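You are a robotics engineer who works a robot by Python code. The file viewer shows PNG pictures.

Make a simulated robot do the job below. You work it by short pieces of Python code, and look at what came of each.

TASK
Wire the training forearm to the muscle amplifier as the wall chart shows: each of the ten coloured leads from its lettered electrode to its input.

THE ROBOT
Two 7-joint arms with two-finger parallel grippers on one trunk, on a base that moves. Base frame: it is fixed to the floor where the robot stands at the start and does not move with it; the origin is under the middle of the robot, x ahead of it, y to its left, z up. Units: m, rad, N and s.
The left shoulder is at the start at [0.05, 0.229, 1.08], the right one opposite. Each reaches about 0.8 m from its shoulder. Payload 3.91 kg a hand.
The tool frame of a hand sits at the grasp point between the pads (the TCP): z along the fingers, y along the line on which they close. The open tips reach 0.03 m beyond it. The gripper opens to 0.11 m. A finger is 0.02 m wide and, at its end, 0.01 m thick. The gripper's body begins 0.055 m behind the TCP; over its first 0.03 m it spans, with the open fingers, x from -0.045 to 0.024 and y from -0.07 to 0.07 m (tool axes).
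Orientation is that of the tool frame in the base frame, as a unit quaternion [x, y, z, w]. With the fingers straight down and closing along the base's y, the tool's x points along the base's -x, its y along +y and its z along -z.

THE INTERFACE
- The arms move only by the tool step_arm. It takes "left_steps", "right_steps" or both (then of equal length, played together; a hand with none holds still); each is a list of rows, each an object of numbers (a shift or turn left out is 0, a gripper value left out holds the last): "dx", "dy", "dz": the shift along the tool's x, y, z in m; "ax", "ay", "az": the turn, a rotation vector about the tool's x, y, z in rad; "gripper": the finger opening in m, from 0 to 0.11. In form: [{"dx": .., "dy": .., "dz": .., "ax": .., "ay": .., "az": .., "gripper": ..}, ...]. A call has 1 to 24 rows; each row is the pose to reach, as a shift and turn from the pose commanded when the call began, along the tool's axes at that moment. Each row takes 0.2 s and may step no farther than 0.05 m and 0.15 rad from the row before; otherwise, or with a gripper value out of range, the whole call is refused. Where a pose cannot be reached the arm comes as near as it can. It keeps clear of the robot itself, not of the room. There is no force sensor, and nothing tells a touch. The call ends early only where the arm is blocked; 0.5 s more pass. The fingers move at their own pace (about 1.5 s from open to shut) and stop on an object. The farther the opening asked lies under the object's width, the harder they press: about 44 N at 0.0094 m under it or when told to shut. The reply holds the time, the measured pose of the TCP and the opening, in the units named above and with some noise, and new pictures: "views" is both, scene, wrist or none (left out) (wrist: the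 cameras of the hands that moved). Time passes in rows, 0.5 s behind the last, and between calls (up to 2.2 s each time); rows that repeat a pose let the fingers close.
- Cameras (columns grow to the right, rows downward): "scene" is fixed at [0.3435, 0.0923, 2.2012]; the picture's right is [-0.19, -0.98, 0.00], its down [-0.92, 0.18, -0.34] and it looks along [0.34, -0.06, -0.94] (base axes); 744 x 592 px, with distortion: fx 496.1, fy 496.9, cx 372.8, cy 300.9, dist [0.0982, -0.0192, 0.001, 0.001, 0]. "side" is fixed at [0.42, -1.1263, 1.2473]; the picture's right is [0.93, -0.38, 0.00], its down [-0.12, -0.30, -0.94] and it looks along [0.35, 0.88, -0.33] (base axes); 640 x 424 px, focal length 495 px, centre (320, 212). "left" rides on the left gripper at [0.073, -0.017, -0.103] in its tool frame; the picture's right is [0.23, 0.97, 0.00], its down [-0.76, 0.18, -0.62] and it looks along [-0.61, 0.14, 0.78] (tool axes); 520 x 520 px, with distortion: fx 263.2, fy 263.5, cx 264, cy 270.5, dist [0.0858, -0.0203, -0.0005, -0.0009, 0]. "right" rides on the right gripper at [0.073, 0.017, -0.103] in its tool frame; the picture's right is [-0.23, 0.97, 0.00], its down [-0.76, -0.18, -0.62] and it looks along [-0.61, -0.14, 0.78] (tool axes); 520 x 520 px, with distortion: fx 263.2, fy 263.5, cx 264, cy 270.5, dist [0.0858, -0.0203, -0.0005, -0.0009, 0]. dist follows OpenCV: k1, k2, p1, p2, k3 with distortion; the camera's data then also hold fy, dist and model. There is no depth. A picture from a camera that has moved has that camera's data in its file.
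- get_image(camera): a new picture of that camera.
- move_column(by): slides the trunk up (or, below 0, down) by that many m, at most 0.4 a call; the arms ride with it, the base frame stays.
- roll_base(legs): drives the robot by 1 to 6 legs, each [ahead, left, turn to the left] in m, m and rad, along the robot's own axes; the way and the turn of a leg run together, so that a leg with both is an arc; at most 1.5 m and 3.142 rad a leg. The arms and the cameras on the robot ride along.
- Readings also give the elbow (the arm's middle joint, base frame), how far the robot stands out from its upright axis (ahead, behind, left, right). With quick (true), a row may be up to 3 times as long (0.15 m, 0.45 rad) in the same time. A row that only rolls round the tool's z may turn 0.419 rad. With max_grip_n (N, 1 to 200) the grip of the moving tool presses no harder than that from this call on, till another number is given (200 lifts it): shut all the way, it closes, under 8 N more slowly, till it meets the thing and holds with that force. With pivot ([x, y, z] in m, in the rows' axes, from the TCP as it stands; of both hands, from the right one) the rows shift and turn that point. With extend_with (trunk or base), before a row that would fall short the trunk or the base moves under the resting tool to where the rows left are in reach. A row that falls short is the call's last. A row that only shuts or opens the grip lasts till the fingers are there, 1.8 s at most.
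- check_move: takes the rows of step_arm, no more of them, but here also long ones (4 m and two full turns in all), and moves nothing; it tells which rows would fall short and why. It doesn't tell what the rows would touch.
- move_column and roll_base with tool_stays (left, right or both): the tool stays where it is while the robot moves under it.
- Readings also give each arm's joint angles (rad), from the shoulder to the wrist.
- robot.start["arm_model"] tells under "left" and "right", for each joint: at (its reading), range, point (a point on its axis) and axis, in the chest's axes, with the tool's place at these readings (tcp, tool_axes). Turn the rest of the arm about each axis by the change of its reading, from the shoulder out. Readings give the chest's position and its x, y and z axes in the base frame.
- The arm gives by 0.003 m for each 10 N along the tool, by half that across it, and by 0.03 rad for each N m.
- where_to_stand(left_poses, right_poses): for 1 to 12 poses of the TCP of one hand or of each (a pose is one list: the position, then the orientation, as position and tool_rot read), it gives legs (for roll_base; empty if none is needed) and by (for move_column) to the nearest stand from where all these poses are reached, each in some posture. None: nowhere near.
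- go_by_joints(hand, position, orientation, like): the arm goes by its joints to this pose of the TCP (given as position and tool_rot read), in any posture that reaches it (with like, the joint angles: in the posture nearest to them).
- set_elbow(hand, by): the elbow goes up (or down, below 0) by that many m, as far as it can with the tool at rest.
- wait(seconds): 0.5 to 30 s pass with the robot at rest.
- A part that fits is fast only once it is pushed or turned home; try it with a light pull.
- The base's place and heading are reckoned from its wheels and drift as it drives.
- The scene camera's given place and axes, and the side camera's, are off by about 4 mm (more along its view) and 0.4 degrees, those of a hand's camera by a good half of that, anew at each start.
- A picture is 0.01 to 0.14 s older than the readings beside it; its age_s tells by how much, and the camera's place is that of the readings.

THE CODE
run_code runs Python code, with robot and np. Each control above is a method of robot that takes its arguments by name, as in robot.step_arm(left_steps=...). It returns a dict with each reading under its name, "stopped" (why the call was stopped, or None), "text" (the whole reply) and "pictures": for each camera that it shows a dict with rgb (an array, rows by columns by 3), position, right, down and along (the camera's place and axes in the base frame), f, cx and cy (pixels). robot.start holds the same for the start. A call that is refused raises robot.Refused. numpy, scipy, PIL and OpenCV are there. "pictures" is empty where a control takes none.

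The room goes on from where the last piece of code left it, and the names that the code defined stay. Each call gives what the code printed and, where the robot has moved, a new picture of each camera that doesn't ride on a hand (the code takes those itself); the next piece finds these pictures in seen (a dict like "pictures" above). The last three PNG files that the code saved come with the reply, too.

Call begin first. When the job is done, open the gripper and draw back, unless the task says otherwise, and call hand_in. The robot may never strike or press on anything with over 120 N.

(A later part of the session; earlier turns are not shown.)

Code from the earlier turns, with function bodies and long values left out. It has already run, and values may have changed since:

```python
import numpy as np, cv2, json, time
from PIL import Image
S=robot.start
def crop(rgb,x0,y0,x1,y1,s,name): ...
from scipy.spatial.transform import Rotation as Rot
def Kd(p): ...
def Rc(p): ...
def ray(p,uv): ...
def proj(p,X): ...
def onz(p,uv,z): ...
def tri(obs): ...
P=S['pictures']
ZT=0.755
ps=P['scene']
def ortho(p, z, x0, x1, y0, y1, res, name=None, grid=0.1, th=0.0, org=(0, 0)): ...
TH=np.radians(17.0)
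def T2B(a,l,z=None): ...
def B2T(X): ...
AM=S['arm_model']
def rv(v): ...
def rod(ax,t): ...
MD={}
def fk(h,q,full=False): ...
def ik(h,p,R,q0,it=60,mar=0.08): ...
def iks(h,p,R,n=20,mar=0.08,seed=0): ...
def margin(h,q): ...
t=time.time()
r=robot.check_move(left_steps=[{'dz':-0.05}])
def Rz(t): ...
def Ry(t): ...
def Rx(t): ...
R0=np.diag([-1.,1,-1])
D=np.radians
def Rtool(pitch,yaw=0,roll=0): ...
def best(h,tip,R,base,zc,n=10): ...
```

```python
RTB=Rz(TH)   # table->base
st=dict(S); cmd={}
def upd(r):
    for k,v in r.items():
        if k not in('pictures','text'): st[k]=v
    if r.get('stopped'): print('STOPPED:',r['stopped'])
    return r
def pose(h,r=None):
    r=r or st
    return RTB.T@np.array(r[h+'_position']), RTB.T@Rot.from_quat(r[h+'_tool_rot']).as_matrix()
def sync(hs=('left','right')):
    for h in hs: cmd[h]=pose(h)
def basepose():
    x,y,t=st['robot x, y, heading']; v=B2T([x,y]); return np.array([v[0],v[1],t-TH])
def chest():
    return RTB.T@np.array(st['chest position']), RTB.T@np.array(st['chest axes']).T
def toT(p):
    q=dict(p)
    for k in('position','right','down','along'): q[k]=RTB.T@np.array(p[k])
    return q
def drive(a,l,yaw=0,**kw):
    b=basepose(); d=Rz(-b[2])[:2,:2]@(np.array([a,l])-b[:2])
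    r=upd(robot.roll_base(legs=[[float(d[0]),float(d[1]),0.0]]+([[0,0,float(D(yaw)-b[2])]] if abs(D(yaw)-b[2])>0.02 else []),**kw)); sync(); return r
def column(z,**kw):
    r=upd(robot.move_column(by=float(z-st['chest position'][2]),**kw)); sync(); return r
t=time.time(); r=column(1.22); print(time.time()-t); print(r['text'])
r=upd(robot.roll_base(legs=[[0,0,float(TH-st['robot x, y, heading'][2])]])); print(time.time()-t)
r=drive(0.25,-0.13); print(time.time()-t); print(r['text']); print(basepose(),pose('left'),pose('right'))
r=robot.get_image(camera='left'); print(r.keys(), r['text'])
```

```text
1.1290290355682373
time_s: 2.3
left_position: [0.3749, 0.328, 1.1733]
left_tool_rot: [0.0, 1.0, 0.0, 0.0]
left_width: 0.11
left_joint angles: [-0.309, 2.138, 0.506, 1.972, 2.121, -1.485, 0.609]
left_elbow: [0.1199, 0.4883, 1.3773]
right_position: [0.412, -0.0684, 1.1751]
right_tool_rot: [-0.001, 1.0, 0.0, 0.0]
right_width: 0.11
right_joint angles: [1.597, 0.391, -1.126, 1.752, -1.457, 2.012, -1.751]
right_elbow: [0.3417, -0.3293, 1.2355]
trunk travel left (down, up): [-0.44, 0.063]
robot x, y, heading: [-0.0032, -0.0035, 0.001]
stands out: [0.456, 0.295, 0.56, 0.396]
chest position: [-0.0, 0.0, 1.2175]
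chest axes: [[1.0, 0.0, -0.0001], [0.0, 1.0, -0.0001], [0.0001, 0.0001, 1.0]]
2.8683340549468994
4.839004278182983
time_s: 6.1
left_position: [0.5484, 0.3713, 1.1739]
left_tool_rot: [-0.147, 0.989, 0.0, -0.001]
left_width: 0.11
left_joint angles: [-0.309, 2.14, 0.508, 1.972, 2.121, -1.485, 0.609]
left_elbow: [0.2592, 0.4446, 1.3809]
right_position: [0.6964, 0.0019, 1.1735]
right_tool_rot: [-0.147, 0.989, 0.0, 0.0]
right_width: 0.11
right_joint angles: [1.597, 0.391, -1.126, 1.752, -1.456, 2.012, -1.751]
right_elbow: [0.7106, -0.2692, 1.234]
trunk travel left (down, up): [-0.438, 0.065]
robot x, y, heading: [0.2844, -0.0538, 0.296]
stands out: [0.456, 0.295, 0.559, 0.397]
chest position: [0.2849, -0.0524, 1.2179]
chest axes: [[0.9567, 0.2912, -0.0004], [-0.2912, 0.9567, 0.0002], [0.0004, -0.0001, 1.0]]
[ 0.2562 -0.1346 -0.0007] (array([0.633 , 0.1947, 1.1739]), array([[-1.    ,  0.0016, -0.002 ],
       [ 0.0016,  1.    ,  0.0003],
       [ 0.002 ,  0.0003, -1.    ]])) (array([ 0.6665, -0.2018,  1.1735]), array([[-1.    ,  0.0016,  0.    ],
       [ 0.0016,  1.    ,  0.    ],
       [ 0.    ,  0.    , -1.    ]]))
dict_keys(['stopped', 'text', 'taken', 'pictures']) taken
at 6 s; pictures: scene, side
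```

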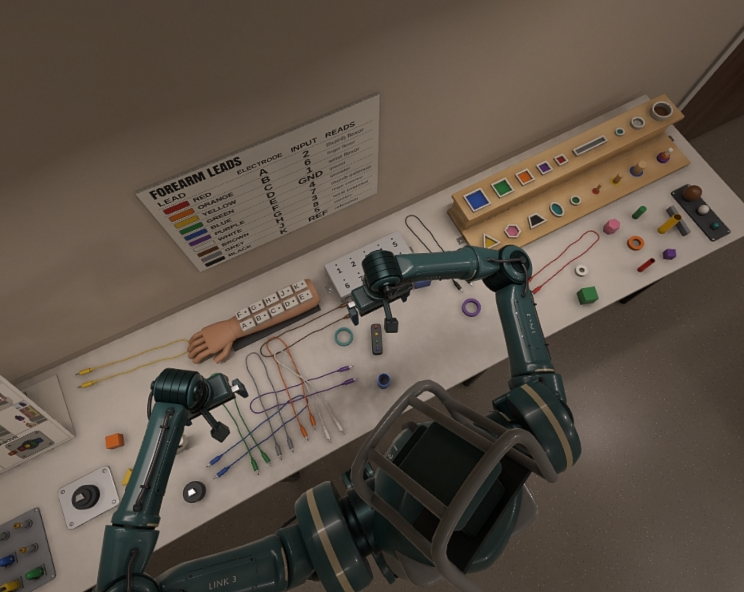

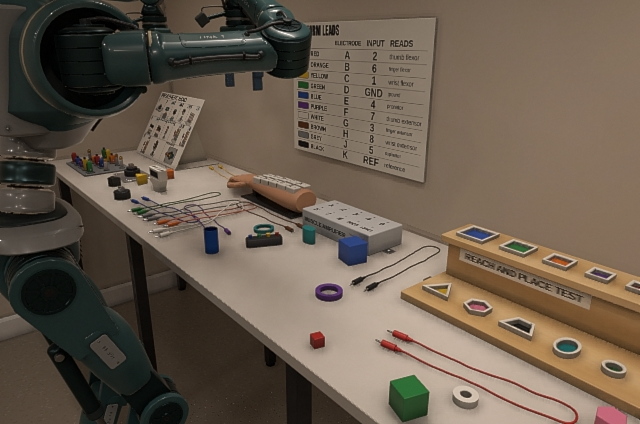

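```python
def mkrows(h,wps,lin=0.03,ang=0.12):
    "wps: list of (p,R) absolute (table frame) from cmd[h]; returns list of poses"
    p0,Ra=cmd[h]; out=[]
    for p1,Rb in wps:
        p1=np.array(p1,float); w=Rot.from_matrix(Ra.T@Rb).as_rotvec()
        n=max(1,int(np.ceil(max(np.linalg.norm(p1-p0)/lin,np.linalg.norm(w)/ang)-1e-9)))
        for k in range(1,n+1): out.append((p0+(p1-p0)*k/n,Ra@rv(w*k/n)))
        p0,Ra=p1,Rb
    return out
def torow(h,p,R,g=None):
    p0,Ra=cmd[h]; d=Ra.T@(p-p0); w=Rot.from_matrix(Ra.T@R).as_rotvec()
    r=dict(zip(('dx','dy','dz','ax','ay','az'),map(float,np.r_[d,w])))
    if g is not None: r['gripper']=float(g)
    return r
def err(h):
    p,R=pose(h); return p-cmd[h][0], Rot.from_matrix(R@cmd[h][1].T).as_rotvec()
class Short(Exception): pass
def play(seqs,g=None,check=True,**kw):
    g=g or {}
    n=max(len(s) for s in seqs.values())
    for h,s in seqs.items():
        if len(s)<n: seqs[h]=s+[s[-1]]*(n-len(s))
    i=0
    while i<n:
        m=min(20,n-i)
        a={h+'_steps':[torow(h,*x,g.get(h)) for x in s[i:i+m]] for h,s in seqs.items()}
        if check:
            c=robot.check_move(**a)
            if 'every row is in reach' not in c['text']: print(c['text']); raise Short(c['text'])
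        r=upd(robot.step_arm(**a,**kw))
        for h,s in seqs.items(): cmd[h]=s[i+m-1]
        if r['stopped']: print(r['text']); sync(seqs.keys()); raise Short(r['stopped'])
        i+=m
    return r
def goto(h,p,R=None,g=None,lin=0.03,ang=0.12,hold=0,**kw):
    R=cmd[h][1] if R is None else R
    s=mkrows(h,[(p,R)],lin,ang); s+=[s[-1]]*hold
    return play({h:s},{h:g},**kw)
def via(h,wps,g=None,lin=0.03,ang=0.12,hold=0,**kw):
    s=mkrows(h,wps,lin,ang); s+=[s[-1]]*hold
    return play({h:s},{h:g},**kw)
def grip(h,g,**kw): return play({h:[cmd[h]]},{h:g},check=False,**kw)
def Q(h): return np.array(st[h+'_joint angles'])
def img(c):
    p=toT(robot.get_image(camera=c)['pictures'][c])
    if c in cmd: p['hand']=c; p['cmd']=cmd[c]; p['meas']=pose(c)
    return p
def show(ps,name='a.png',s=1.5,box=None):
    ims=[p['rgb'] if isinstance(p,dict) else p for p in ps]
    if box: ims=[i[box[1]:box[3],box[0]:box[2]] for i in ims]
    im=Image.fromarray(np.hstack(ims)); im.resize((int(im.width*s),int(im.height*s)),Image.LANCZOS).save(name)
def joints(h,p,R,like=None):
    a=dict(hand=h,position=[float(x) for x in RTB@np.array(p)],orientation=[float(x) for x in Rot.from_matrix(RTB@R).as_quat()])
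    if like is not None: a['like']=[float(x) for x in like]
    r=upd(robot.go_by_joints(**a)); cmd[h]=(np.array(p,float),R); return r
def solve(h,p,R,n=12,mar=0.1):
    c,Rch=chest(); return iks(h,Rch.T@(np.array(p)-c),Rch.T@R,n=n,mar=mar)
sync()
goto('left',(0.68,0.12,0.98),Rtool(-10),g=0.11)
print(Q('left'),err('left'))
goto('right',(0.80,-0.3,1.0),Rtool(15),g=0.11)
print(Q('right'),err('right'))
L=img('left');Rr=img('right'); show([L,Rr],s=1.8,box=(0,0,520,360))
```

```text
[-0.984  2.477  0.571  1.806  2.098 -1.047  0.698] (array([-0.0009, -0.0008, -0.0001]), array([-0.0012, -0.0064, -0.0006]))
[ 1.436  0.651 -1.499  1.614 -1.894  1.415 -2.168] (array([-0.0003,  0.0003,  0.0002]), array([ 0.001 , -0.0001,  0.0032]))
at 10 s; pictures: scene, side, a.png
```

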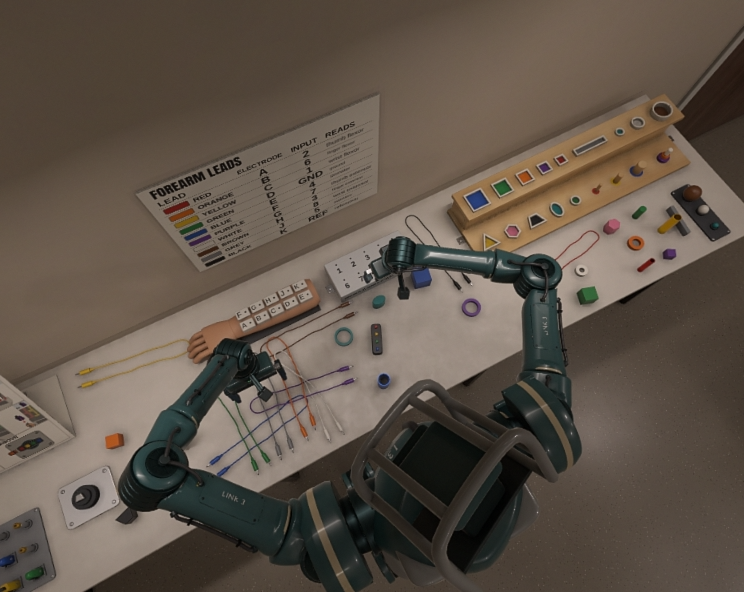

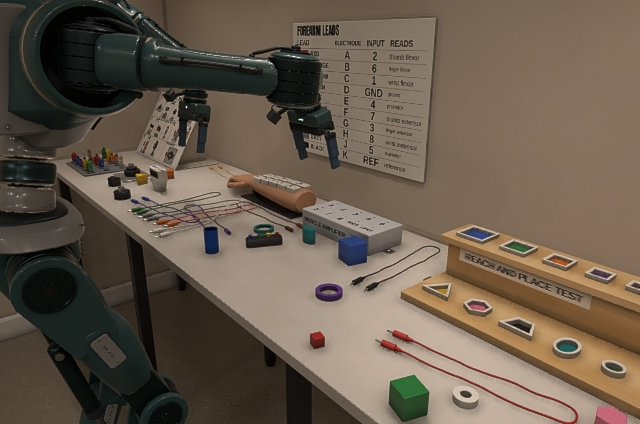

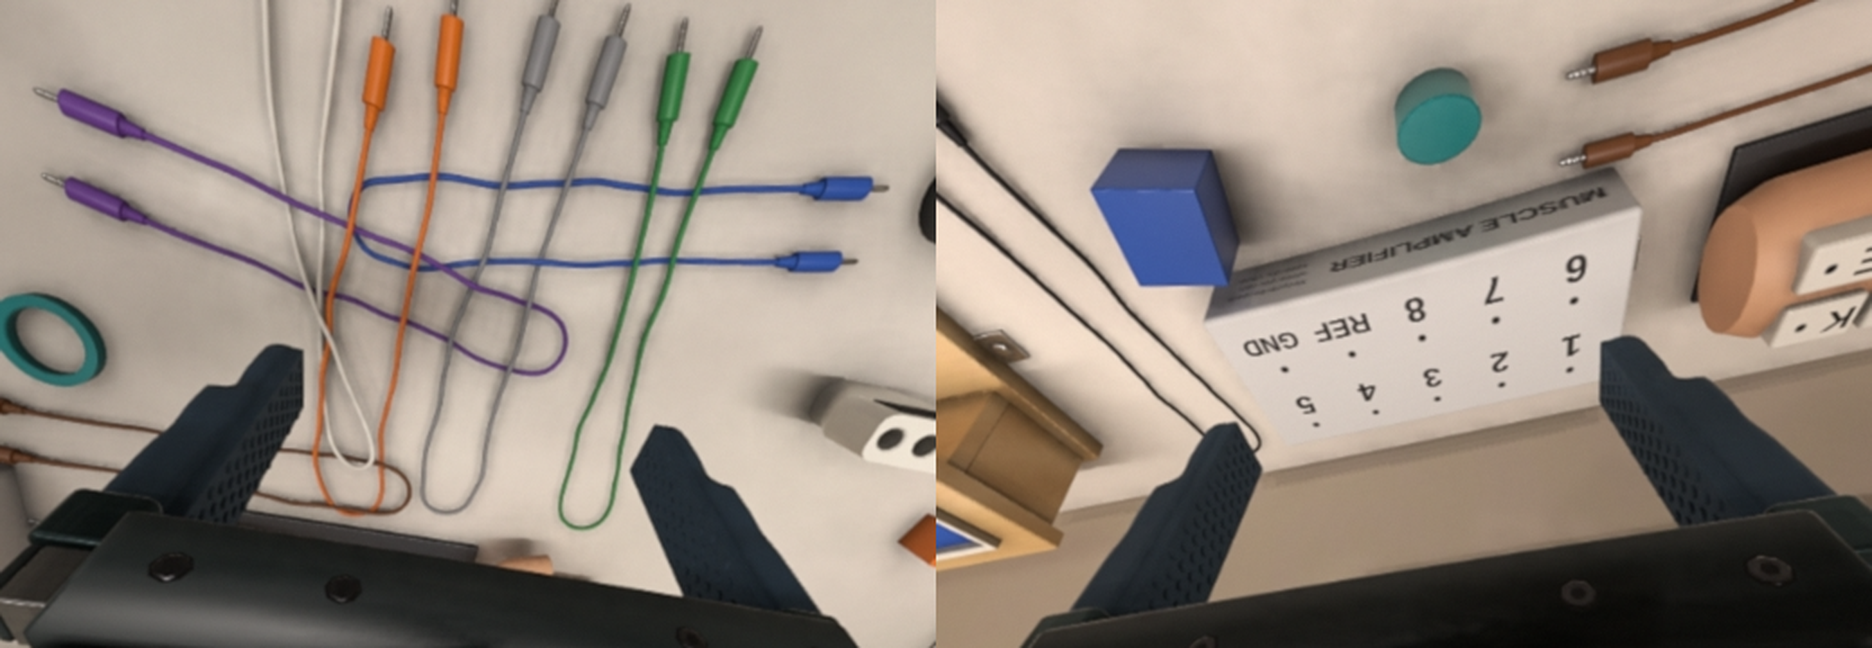

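```python
goto('left',(0.69,0.09,0.86),Rtool(-20,-13),g=0.11)
print(Q('left'),err('left'))
L1=img('left')
goto('left',(0.69,0.2,0.86),Rtool(-20,-13),g=0.11)
L2=img('left')
goto('left',(0.80,0.08,0.88),Rtool(-15,-13),g=0.11)
L3=img('left')
def rot180(p,box=(0,0,520,320)): return np.ascontiguousarray(p['rgb'][box[1]:box[3],box[0]:box[2]][::-1,::-1])
show([rot180(L1)],'a.png',3);show([rot180(L2)],'b.png',3);show([rot180(L3)],'c.png',3)
goto('left',(0.72,0.12,0.98),Rtool(0,0))
```

```text
left hand would fall short: row 3, 4, 5 (row 3: joint 1, 2 at its end (1 is at the shoulder); short by 0.024 m and 0.052 rad; another posture of the arm reaches the last pose; with extend_with the robot looks for a place from which the rows are in reach)
Traceback (most recent call last):
  File "code9", line 2, in <module>
    goto('left',(0.69,0.09,0.86),Rtool(-20,-13),g=0.11)
    ~~~~^^^^^^^^^^^^^^^^^^^^^^^^^^^^^^^^^^^^^^^^^^^^^^^
  File "code8", line 39, in goto
    return play({h:s},{h:g},**kw)
  File "code8", line 30, in play
    if 'every row is in reach' not in c['text']: print(c['text']); raise Short(c['text'])
                                                                   ^^^^^^^^^^^^^^^^^^^^^^
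Short: left hand would fall short: row 3, 4, 5 (row 3: joint 1, 2 at its end (1 is at the shoulder); short by 0.024 m and 0.052 rad; another posture of the arm reaches the last pose; with extend_with the robot looks for a place from which the rows are in reach)
at 10 s; pictures: scene, side
```

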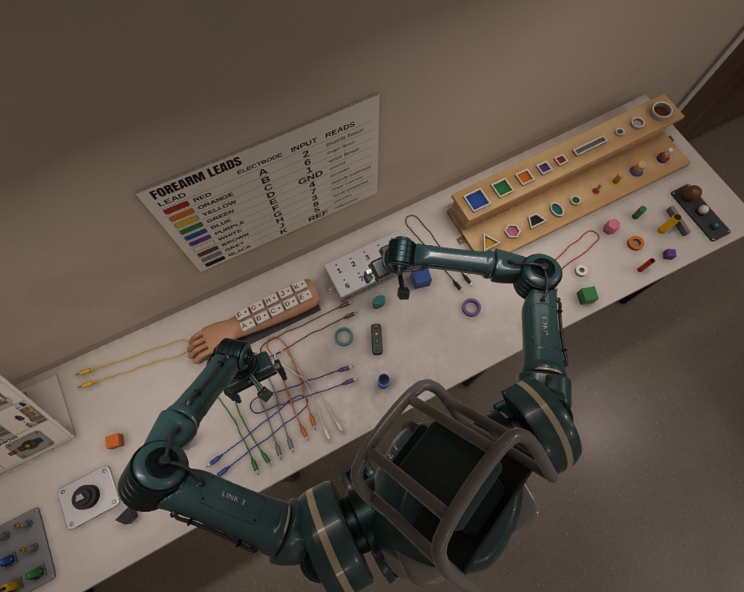

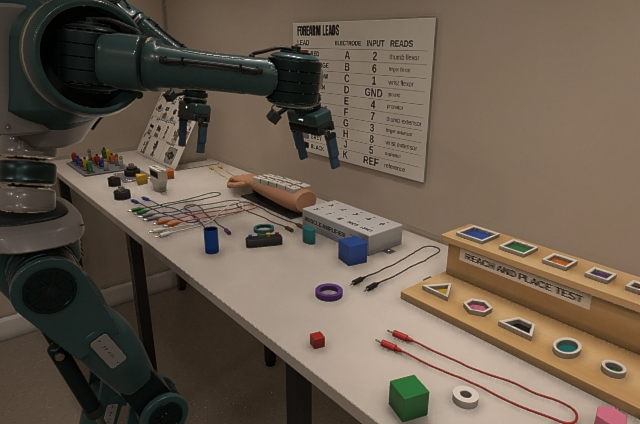

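```python
QN=np.array([1.0,0.6,-1.7,1.3,1.4,-1.1,0.9])
def ikn(h,p,R,q0=QN):
    c,Rch=chest(); return ik(h,Rch.T@(np.array(p)-c),Rch.T@R,q0)
goto('left',(0.68,0.12,1.04),Rtool(0))
q,ok=ikn('left',(0.68,0.12,1.04),Rtool(0)); print(q,ok)
r=joints('left',(0.68,0.12,1.04),Rtool(0),like=q); print(Q('left'),err('left'))
goto('right',(0.70,-0.36,1.08),Rtool(15))
q,ok=ikn('right',(0.70,-0.36,1.08),Rtool(15)); print(q,ok)
r=joints('right',(0.70,-0.36,1.08),Rtool(15),like=q); print(Q('right'),err('right'))
goto('left',(0.69,0.09,0.86),Rtool(-20,-13),g=0.11)
print(Q('left'),err('left'))
L1=img('left')
goto('left',(0.69,0.2,0.86),Rtool(-20,-13),g=0.11)
L2=img('left')
goto('left',(0.80,0.08,0.88),Rtool(-15,-13),g=0.11)
L3=img('left')
def rot180(p,box=(0,0,520,320)): return np.ascontiguousarray(p['rgb'][box[1]:box[3],box[0]:box[2]][::-1,::-1])
show([rot180(L1)],'a.png',3);show([rot180(L2)],'b.png',3);show([rot180(L3)],'c.png',3)
goto('left',(0.72,0.12,0.98),Rtool(0,0))
```

```text
[ 1.57    1.0228 -1.529   1.958   1.5861 -1.609   0.9366] True
[ 1.513  1.021 -1.466  1.957  1.564 -1.632  0.937] (array([0.0007, 0.0012, 0.    ]), array([-0.002 ,  0.0003,  0.0043]))
[ 1.6351  0.9997 -1.5     2.0667  1.4318 -1.5374  1.0646] True
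[ 1.576  0.998 -1.431  2.066  1.414 -1.567  1.056] (array([ 0.0004, -0.0015,  0.0001]), array([0.0033, 0.0016, 0.0035]))
[ 1.232  0.667 -1.644  1.447  1.529 -1.56   0.569] (array([ 0.0016, -0.0001, -0.0008]), array([ 0.0018,  0.0066, -0.0008]))
at 29 s; pictures: scene, side, a.png, b.png, c.png
```

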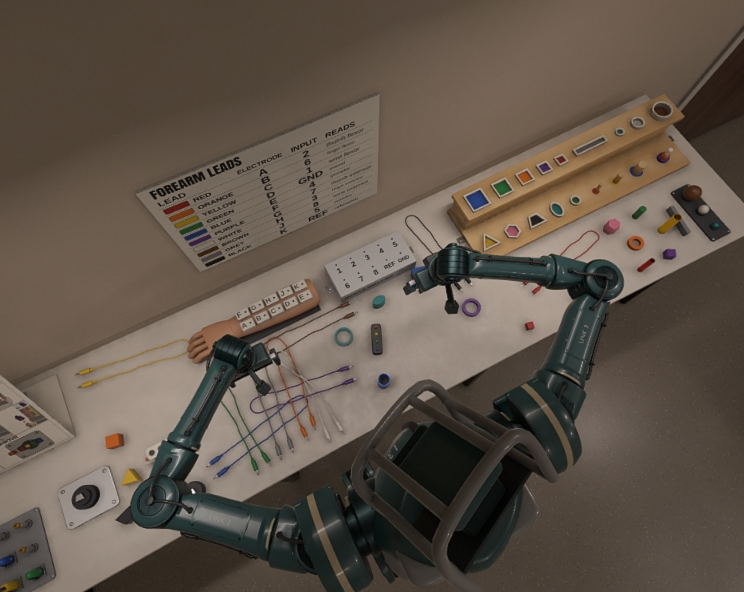

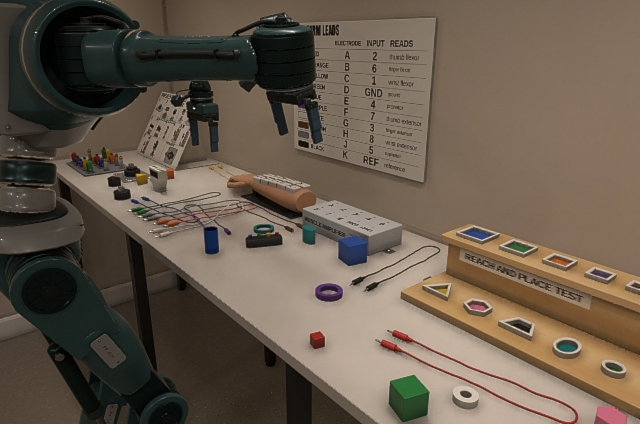

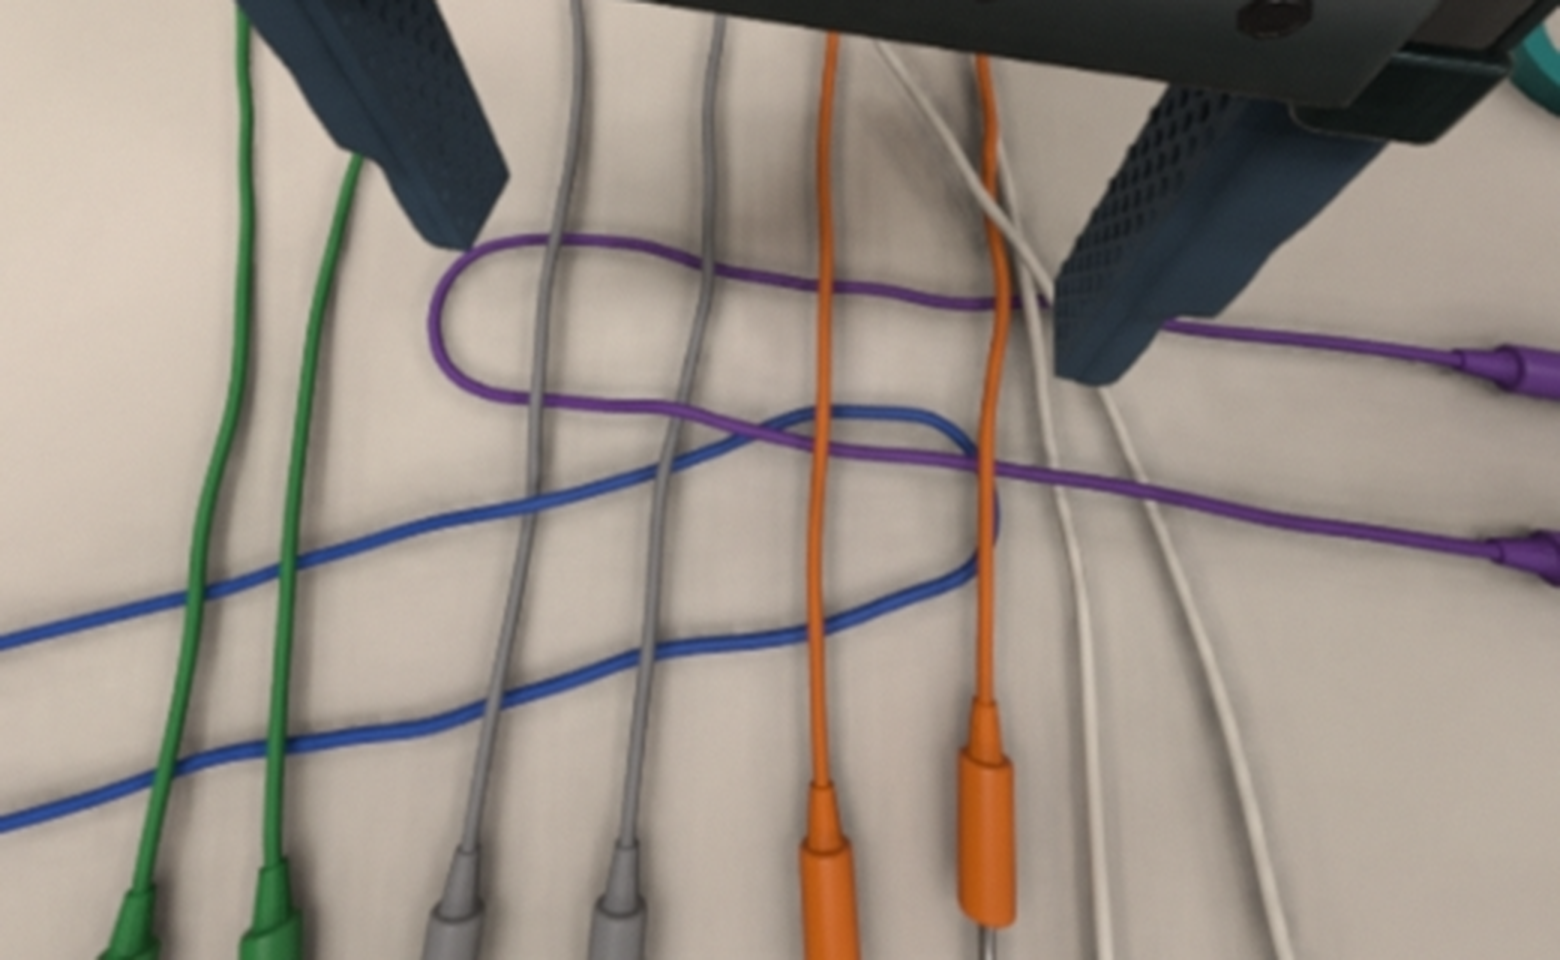

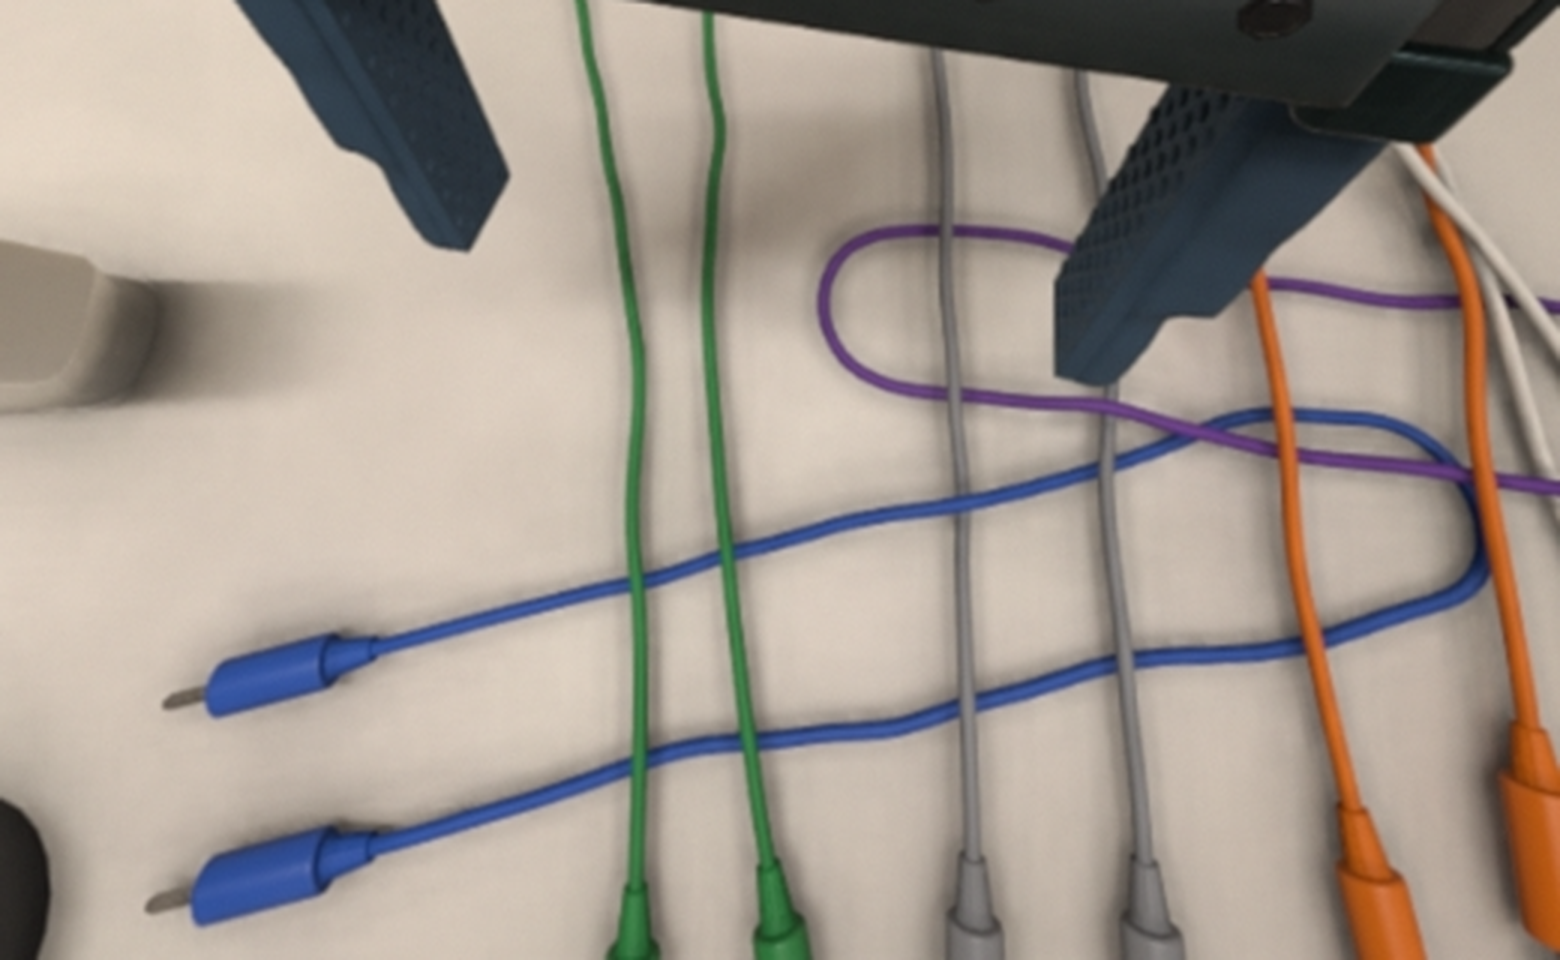

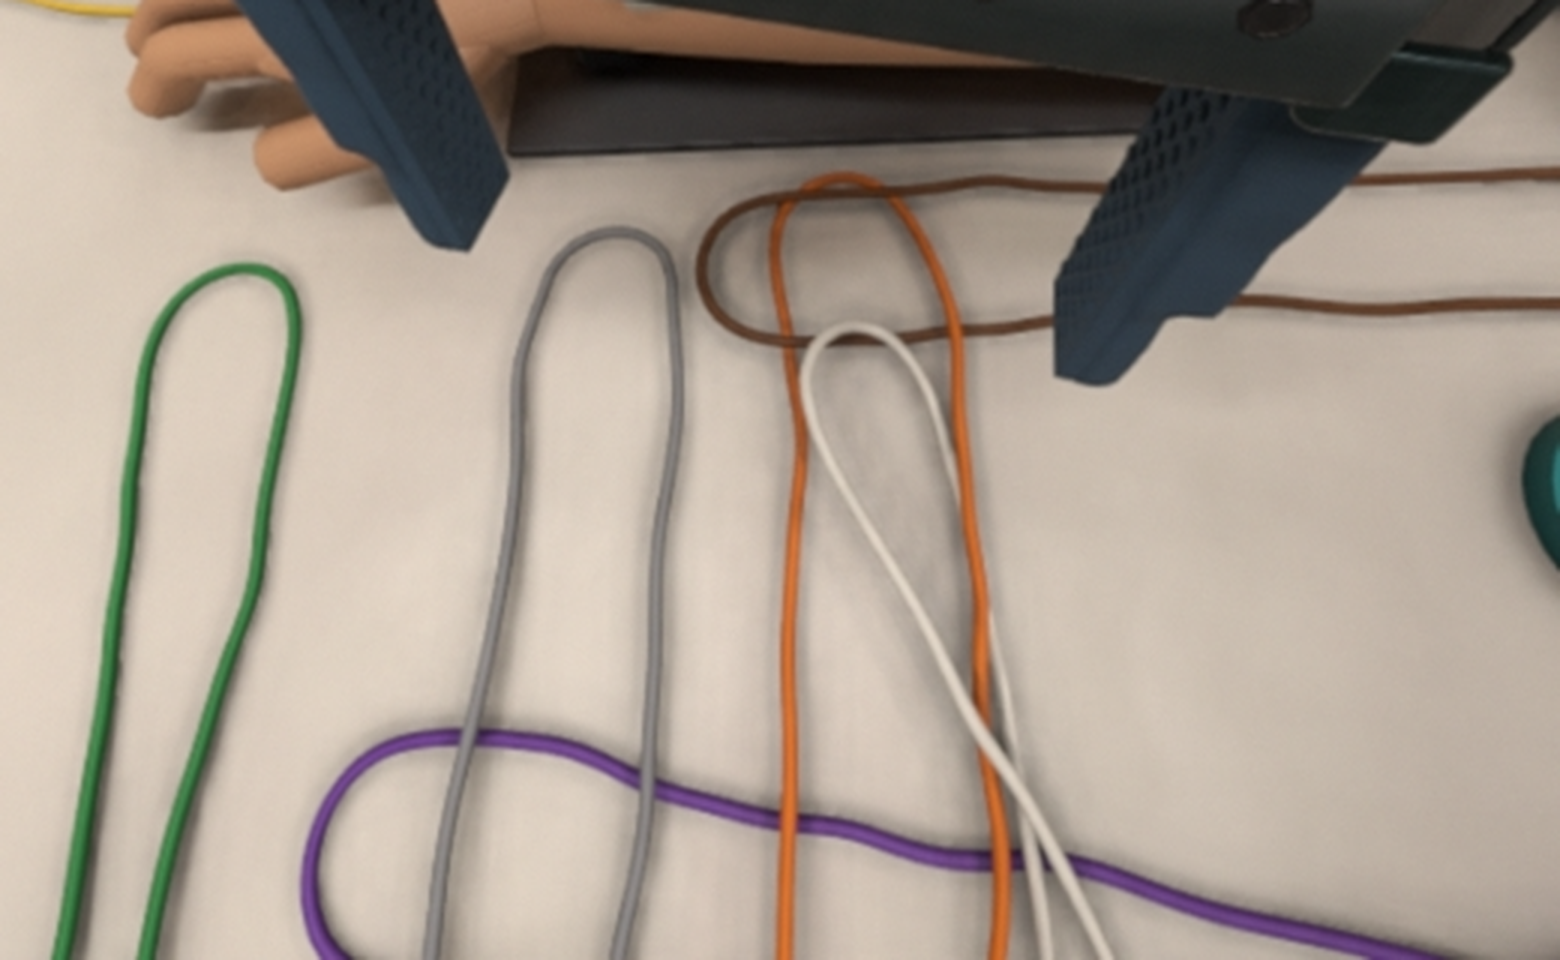

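```python
t=time.time()
ims=[img('left') for i in range(8)]
print(time.time()-t)
print(np.array([np.r_[p['position'],p['along'],p['right']] for p in ims]))
print(np.std(np.array([p['rgb'].astype(float) for p in ims]),0).mean())
ps_=[]
for i in range(6):
    upd(robot.wait(seconds=0.5)); ps_.append(np.r_[err('left')[0],err('left')[1],Q('left'),st['chest position']])
print(np.array(ps_))
```

```text
5.82047963142395
[[ 0.648   0.1018  1.0816  0.6056  0.139  -0.7835 -0.2265  0.974  -0.0023]
 [ 0.648   0.1018  1.0816  0.6056  0.139  -0.7835 -0.2265  0.974  -0.0023]
 [ 0.648   0.1018  1.0816  0.6056  0.139  -0.7835 -0.2265  0.974  -0.0023]
 [ 0.648   0.1018  1.0816  0.6056  0.139  -0.7835 -0.2265  0.974  -0.0023]
 [ 0.648   0.1018  1.0816  0.6056  0.139  -0.7835 -0.2265  0.974  -0.0023]
 [ 0.648   0.1018  1.0816  0.6056  0.139  -0.7835 -0.2265  0.974  -0.0023]
 [ 0.648   0.1018  1.0816  0.6056  0.139  -0.7835 -0.2265  0.974  -0.0023]
 [ 0.648   0.1018  1.0816  0.6056  0.139  -0.7835 -0.2265  0.974  -0.0023]]
4.841459001921976
[[-0.0006  0.0006 -0.0025 -0.0043 -0.0014  0.0004  1.407   0.93   -1.52    1.778   1.459  -1.508   0.85    0.2849 -0.0512  1.2203]
 [-0.0007  0.0007 -0.0025 -0.0043 -0.0014  0.0004  1.407   0.93   -1.52    1.778   1.459  -1.508   0.85    0.2849 -0.0512  1.2203]
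 [-0.0006  0.0007 -0.0026 -0.0043 -0.0014  0.0004  1.407   0.93   -1.52    1.778   1.459  -1.508   0.85    0.2849 -0.0512  1.2203]
 [-0.0006  0.0006 -0.0026 -0.0043 -0.0014  0.0004  1.407   0.93   -1.52    1.778   1.459  -1.508   0.85    0.2849 -0.0512  1.2203]
 [-0.0006  0.0006 -0.0026 -0.0043 -0.0014  0.0004  1.407   0.93   -1.52    1.778   1.459  -1.508   0.85    0.2849 -0.0512  1.2203]
 [-0.0006  0.0006 -0.0026 -0.0043 -0.0014  0.0004  1.407   0.93   -1.52    1.778   1.459  -1.508   0.85    0.2849 -0.0512  1.2203]]
at 32 s; pictures: scene, side
```

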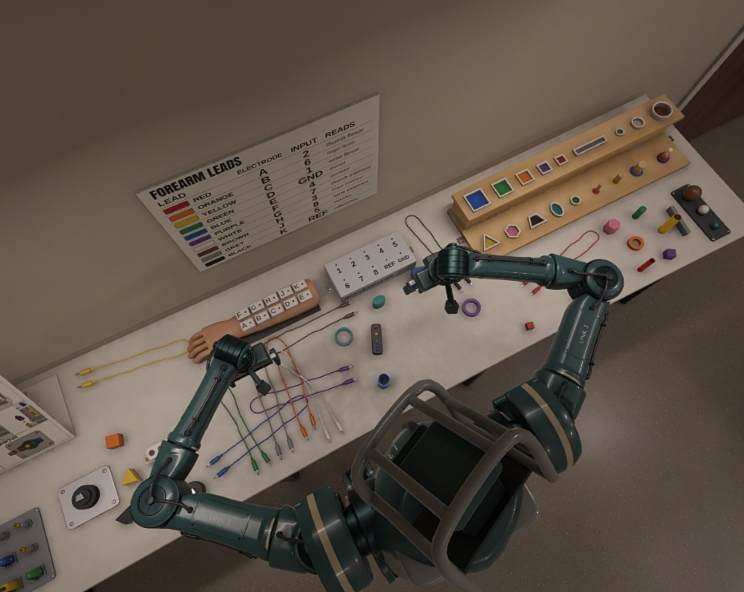

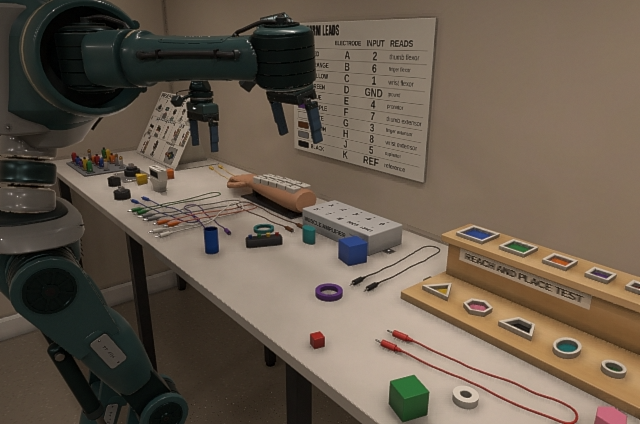

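```python
CAL={'left':[],'right':[]}
for p,R in [((0.90,0.03,0.90),Rtool(10,0)),((0.92,0.06,0.89),Rtool(35,0)),((0.92,0.0,0.90),Rtool(30,-35)),((0.90,0.03,0.89),Rtool(5,-30)),((0.92,-0.08,0.90),Rtool(25,-50)),((0.85,0.03,0.95),Rtool(15,20))]:
    try:
        goto('left',p,R,hold=1); CAL['left'].append(img('left')); print(Q('left'),err('left'))
    except Short as e: print('skip')
goto('left',(0.72,0.15,1.0),Rtool(10,0))
for p,R in [((0.89,-0.3,0.90),Rtool(10,0)),((0.93,-0.33,0.87),Rtool(35,0)),((0.93,-0.28,0.88),Rtool(30,35)),((0.90,-0.3,0.88),Rtool(5,30)),((0.92,-0.18,0.90),Rtool(25,50)),((0.85,-0.3,0.95),Rtool(15,-20))]:
    try:
        goto('right',p,R,hold=1); CAL['right'].append(img('right')); print(Q('right'),err('right'))
    except Short as e: print('skip')
goto('right',(0.72,-0.4,1.0),Rtool(10,0))
def sheet(ps,name,s=1.2,nc=3,box=(0,0,520,340)):
    t=[rot180(p,box) for p in ps]
    while len(t)%nc: t.append(t[0]*0)
    im=np.vstack([np.hstack(t[i:i+nc]) for i in range(0,len(t),nc)]); show([im],name,s)
sheet(CAL['left'],'a.png');sheet(CAL['right'],'b.png')
```

```text
[ 1.333  0.262 -1.553  0.773  1.347 -1.23   0.55 ] (array([-0.0002, -0.0015,  0.0007]), array([0.0004, 0.0023, 0.0016]))
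[ 1.283  0.49  -1.653  1.143  0.906 -0.841  0.955] (array([ 0.0014, -0.001 , -0.0007]), array([ 0.0012, -0.0034,  0.0047]))
[ 1.283  0.403 -1.55   0.97   1.424 -0.822 -0.037] (array([0.0007, 0.0003, 0.0008]), array([-0.003 ,  0.0007, -0.0006]))
[ 1.34   0.173 -1.587  0.548  1.513 -1.264 -0.14 ] (array([ 0.0003, -0.0002,  0.0022]), array([0.0002, 0.0007, 0.0003]))
[ 1.297  0.134 -1.513  0.668  1.546 -0.962 -0.389] (array([-0.0007,  0.0007, -0.0002]), array([ 0.0027, -0.0001,  0.0035]))
[ 1.473  0.469 -1.695  1.302  1.276 -1.297  1.251] (array([-0.0004, -0.0022, -0.0017]), array([ 0.0046, -0.0026,  0.0058]))
[ 1.326  0.326 -1.539  0.885  1.323 -1.239  0.592] (array([-0.0003, -0.0019,  0.0015]), array([ 0.004 , -0.0023, -0.0001]))
[ 1.243  0.445 -1.632  1.026  0.927 -0.791  0.883] (array([ 0.0009, -0.0004,  0.0003]), array([-0.0011, -0.0011, -0.0002]))
[ 1.239  0.363 -1.504  0.843  1.454 -0.81  -0.161] (array([0.0007, 0.0001, 0.0011]), array([-0.0022,  0.0027,  0.003 ]))
[ 1.326  0.161 -1.6    0.511  1.525 -1.241 -0.171] (array([-0.0009,  0.0005, -0.0002]), array([0.001 , 0.    , 0.0058]))
[ 1.3    0.094 -1.513  0.604  1.569 -0.96  -0.428] (array([ 0.0026, -0.0027, -0.001 ]), array([ 0.0028, -0.0007,  0.0035]))
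[ 1.466  0.476 -1.677  1.297  1.269 -1.3    1.232] (array([ 0.0012,  0.001 , -0.0008]), array([-0.0004, -0.0031,  0.002 ]))
at 57 s; pictures: scene, side, a.png, b.png
```

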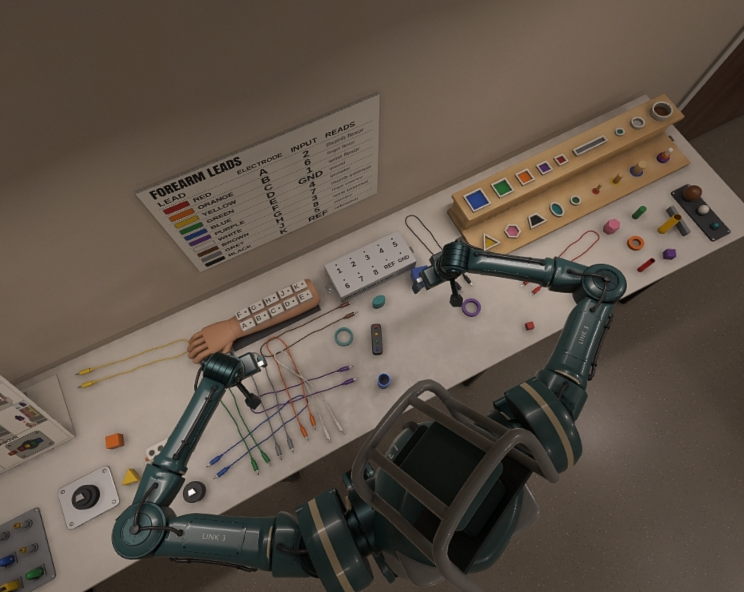

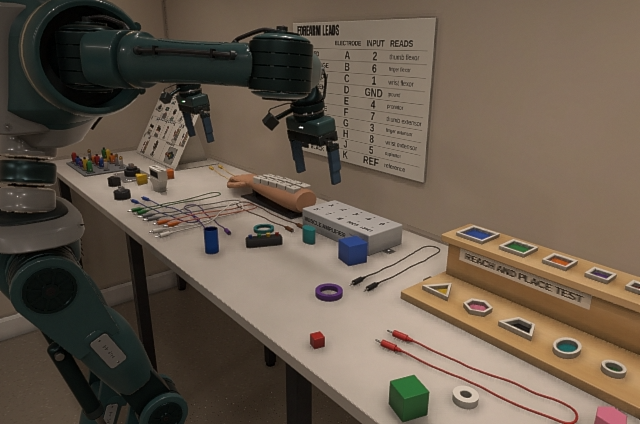

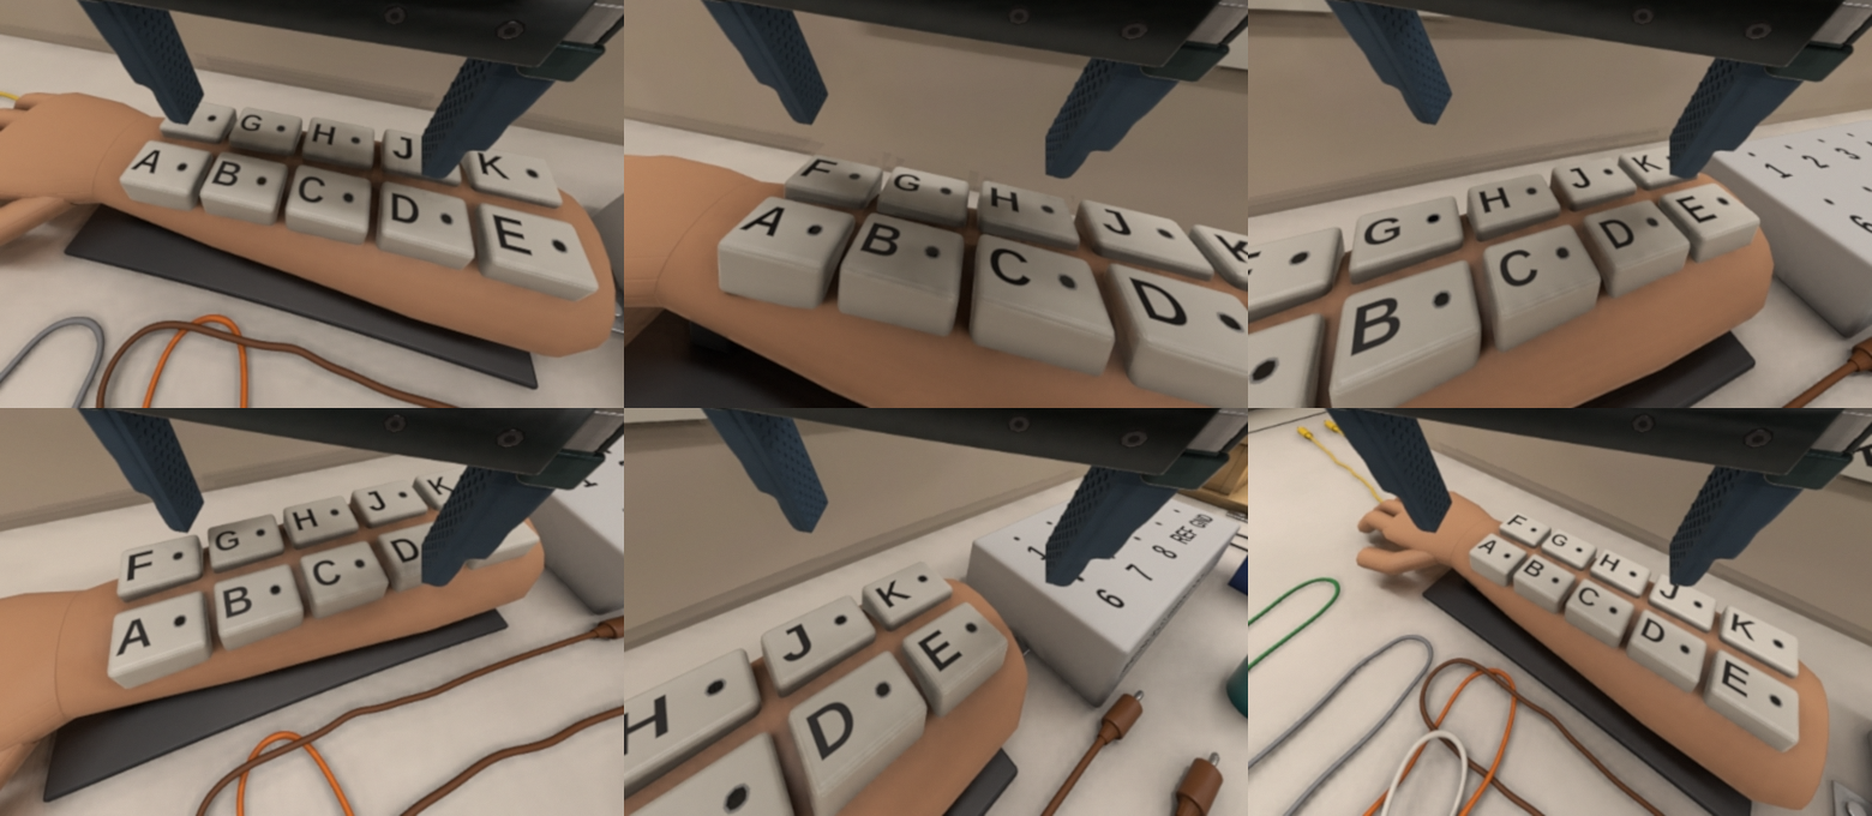

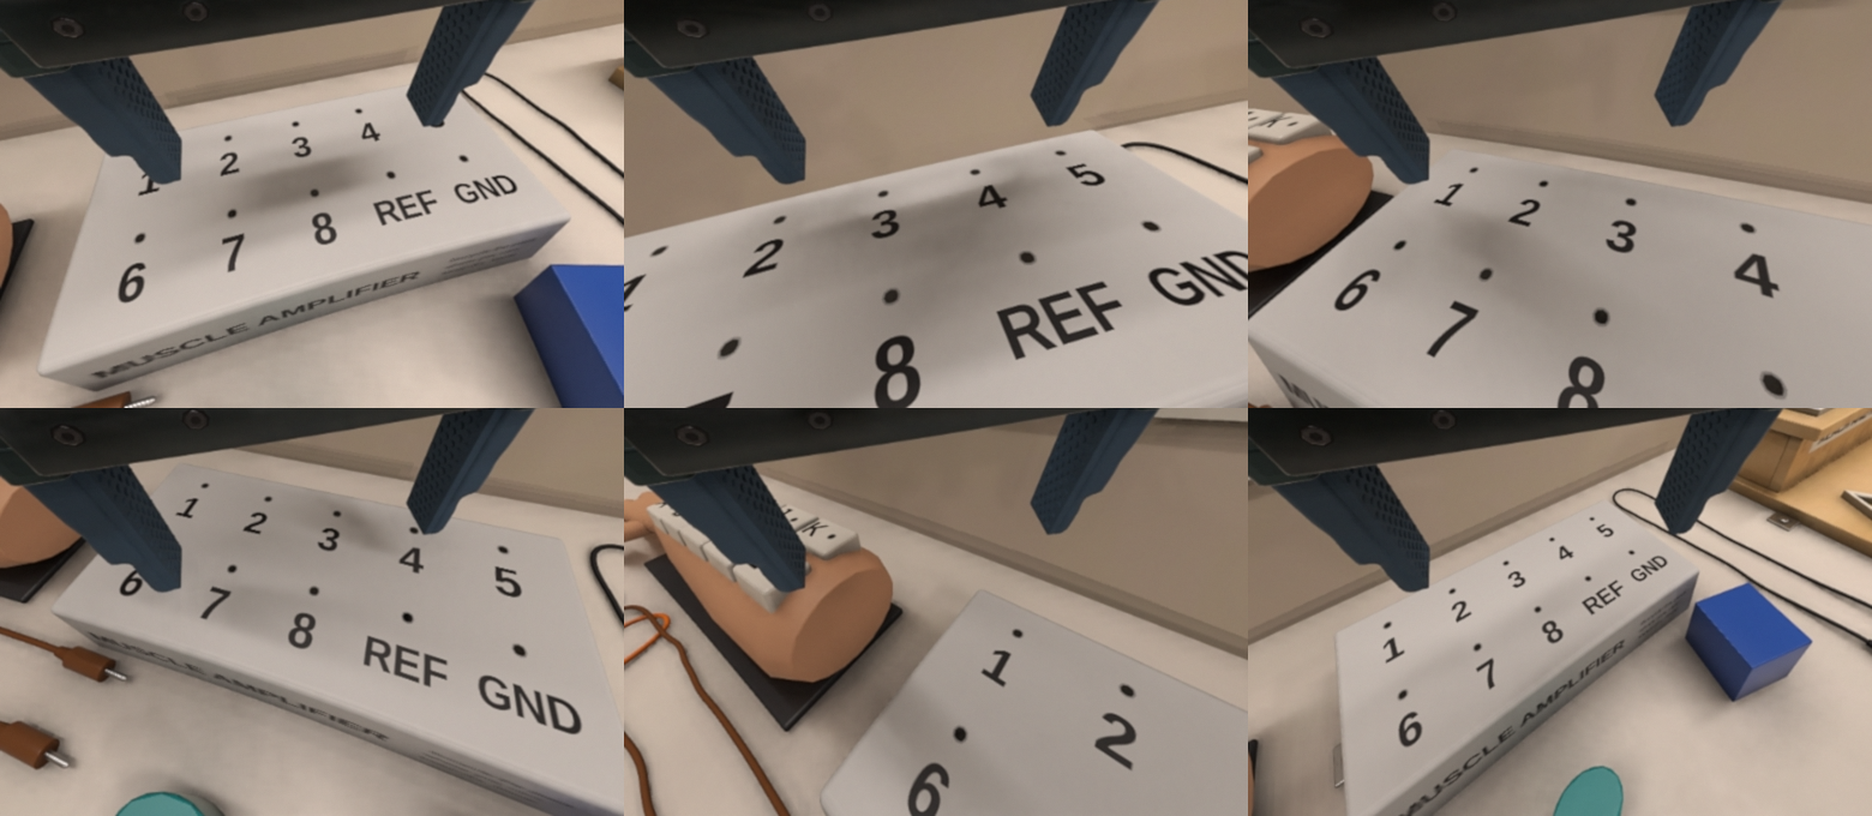

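```python
def sheet2uv(x,y,s=1.2,w=520,hh=340):
    x=(x+.5)/s-.5;y=(y+.5)/s-.5; c=int(x//w); r=int(y//hh)
    return r*3+c,np.array([w-1-(x-c*w),hh-1-(y-r*hh)])
def blob(p,uv,rad=7,dbg=False):
    g=p['rgb'].astype(float).mean(2); uv=np.array(uv,float)
    yy,xx=np.mgrid[:g.shape[0],:g.shape[1]]
    for it in range(3):
        x0,y0=int(round(uv[0])),int(round(uv[1])); R_=rad+2
        if x0<R_ or y0<R_ or x0>g.shape[1]-R_-1 or y0>g.shape[0]-R_-1: return None
        sl=(slice(y0-R_,y0+R_+1),slice(x0-R_,x0+R_+1)); w=cv2.GaussianBlur(g,(0,0),0.6)[sl]
        d=np.hypot(xx[sl]-uv[0],yy[sl]-uv[1])
        bg=np.percentile(w[d<=R_],75); m=np.where(d<=rad*0.7,w,999); i=np.unravel_index(m.argmin(),m.shape); mn=w[i]
        if bg-mn<25: return None
        thr=bg-0.35*(bg-mn); n,lab=cv2.connectedComponents((w<thr).astype(np.uint8)); mk=lab==lab[i]
        if mk[0].any() or mk[-1].any() or mk[:,0].any() or mk[:,-1].any(): 
            if it==2: return None
            uv=np.array([xx[sl][i],yy[sl][i]],float); continue
        wt=np.clip(thr-w,0,0.4*(bg-mn))*mk
        uv=np.array([(wt*xx[sl]).sum(),(wt*yy[sl]).sum()])/wt.sum()
    return uv
man={'left':[('A',181,166),('B',261,180),('C',348,197),('D',446,218),('E',559,245),('F',211,118),('G',281,128),('H',355,139),('K',531,173),
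('A',815,229),('B',932,251),('C',1067,281),('F',854,176),('G',947,191),('H',1047,209),('J',1166,233),
('F',1299,258),('G',1433,218),('H',1531,191),('J',1607,171),('B',1441,299),('C',1562,253),('D',1652,222),('E',1722,201),
('F',178,555),('G',260,532),('H',334,512),('J',402,494),('A',179,621),('B',275,590),('C',360,564),
('H',715,687),('J',839,621),('K',922,579),('C',736,797),('D',882,690),('E',971,628),
('F',1535,529),('G',1578,550),('H',1632,574),('J',1697,604),('K',1777,643),('A',1507,555),('B',1555,580),('C',1613,611),('D',1685,649),('E',1776,701)],
'right':[('2',228,138),('3',295,124),('4',359,111),('6',139,238),('7',232,213),('8',314,192),('REF',391,175),('GND',463,158),
('1',659,250),('2',779,219),('3',883,193),('4',975,171),('5',1060,152),('7',729,347),('8',891,296),('REF',1027,257),('GND',1151,226),
('1',1473,170),('2',1543,183),('3',1630,201),('4',1748,228),('6',1399,245),('7',1485,274),('8',1601,316),('REF',1773,384),
('1',205,485),('2',268,498),('3',336,513),('5',502,549),('7',232,568),('8',314,591),('REF',407,617),('GND',519,650),
('1',1018,633),('2',1128,690),('6',960,733),('K',832,536),
('1',1387,624),('2',1452,591),('3',1506,563),('4',1553,539),('5',1593,518),('6',1402,694),('7',1477,647),('8',1537,609),('REF',1588,578),('GND',1631,552)]}
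man['left']+=[('1',1752,154),('2',1805,139),('6',1829,201),('1',1017,538)]
OBS=[]
for h in man:
    for n,x,y in man[h]:
        i,uv=sheet2uv(x,y); b=blob(CAL[h][i],uv,rad=8)
        if b is None or np.linalg.norm(b-uv)>1.5: print('miss',h,n,i,uv,b); continue
        OBS.append((h,i,n,b))
NAMES=list('ABCDEFGHJK')+['1','2','3','4','5','6','7','8','REF','GND']
H0={}
for n in NAMES:
    X,res=tri([(CAL[h][i],uv) for h,i,m,uv in OBS if m==n]); H0[n]=X; print(n,X,np.abs(res).max())
```

```text
miss left F 1 [327.4167 192.4167] None
miss left G 1 [249.9167 179.9167] None
miss left C 4 [425.75    14.9167] None
miss left F 5 [279.9167 238.25  ] [281.4485 237.929 ]
miss left 2 2 [ 54.9167 223.25  ] None
A [0.8911 0.0891 0.8433] 2.5
B [0.8904 0.0453 0.8484] 5.9
C [0.8912 0.0029 0.8505] 4.3
D [ 0.8918 -0.0415  0.8523] 7.2
E [ 0.8922 -0.0842  0.8528] 5.2
F [0.9227 0.087  0.848 ] 4.8
G [0.923  0.0454 0.8502] 2.7
H [0.9274 0.0019 0.8481] 11.9
J [ 0.9277 -0.0417  0.85  ] 6.7
K [ 0.93   -0.0873  0.8465] 4.1
1 [ 0.9517 -0.2072  0.8147] 4.2
2 [ 0.9494 -0.2558  0.8162] 2.5
3 [ 0.9505 -0.3032  0.8159] 0.9
4 [ 0.9511 -0.3507  0.8159] 0.9
5 [ 0.9522 -0.3988  0.8153] 0.9
6 [ 0.8966 -0.2079  0.8152] 6.3
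7 [ 0.8954 -0.2561  0.8163] 1.3
8 [ 0.8956 -0.3036  0.8168] 1.5
REF [ 0.896  -0.351   0.8167] 1.6
GND [ 0.8973 -0.3993  0.8156] 2.0
at 57 s; pictures: none, as the robot has not moved
```

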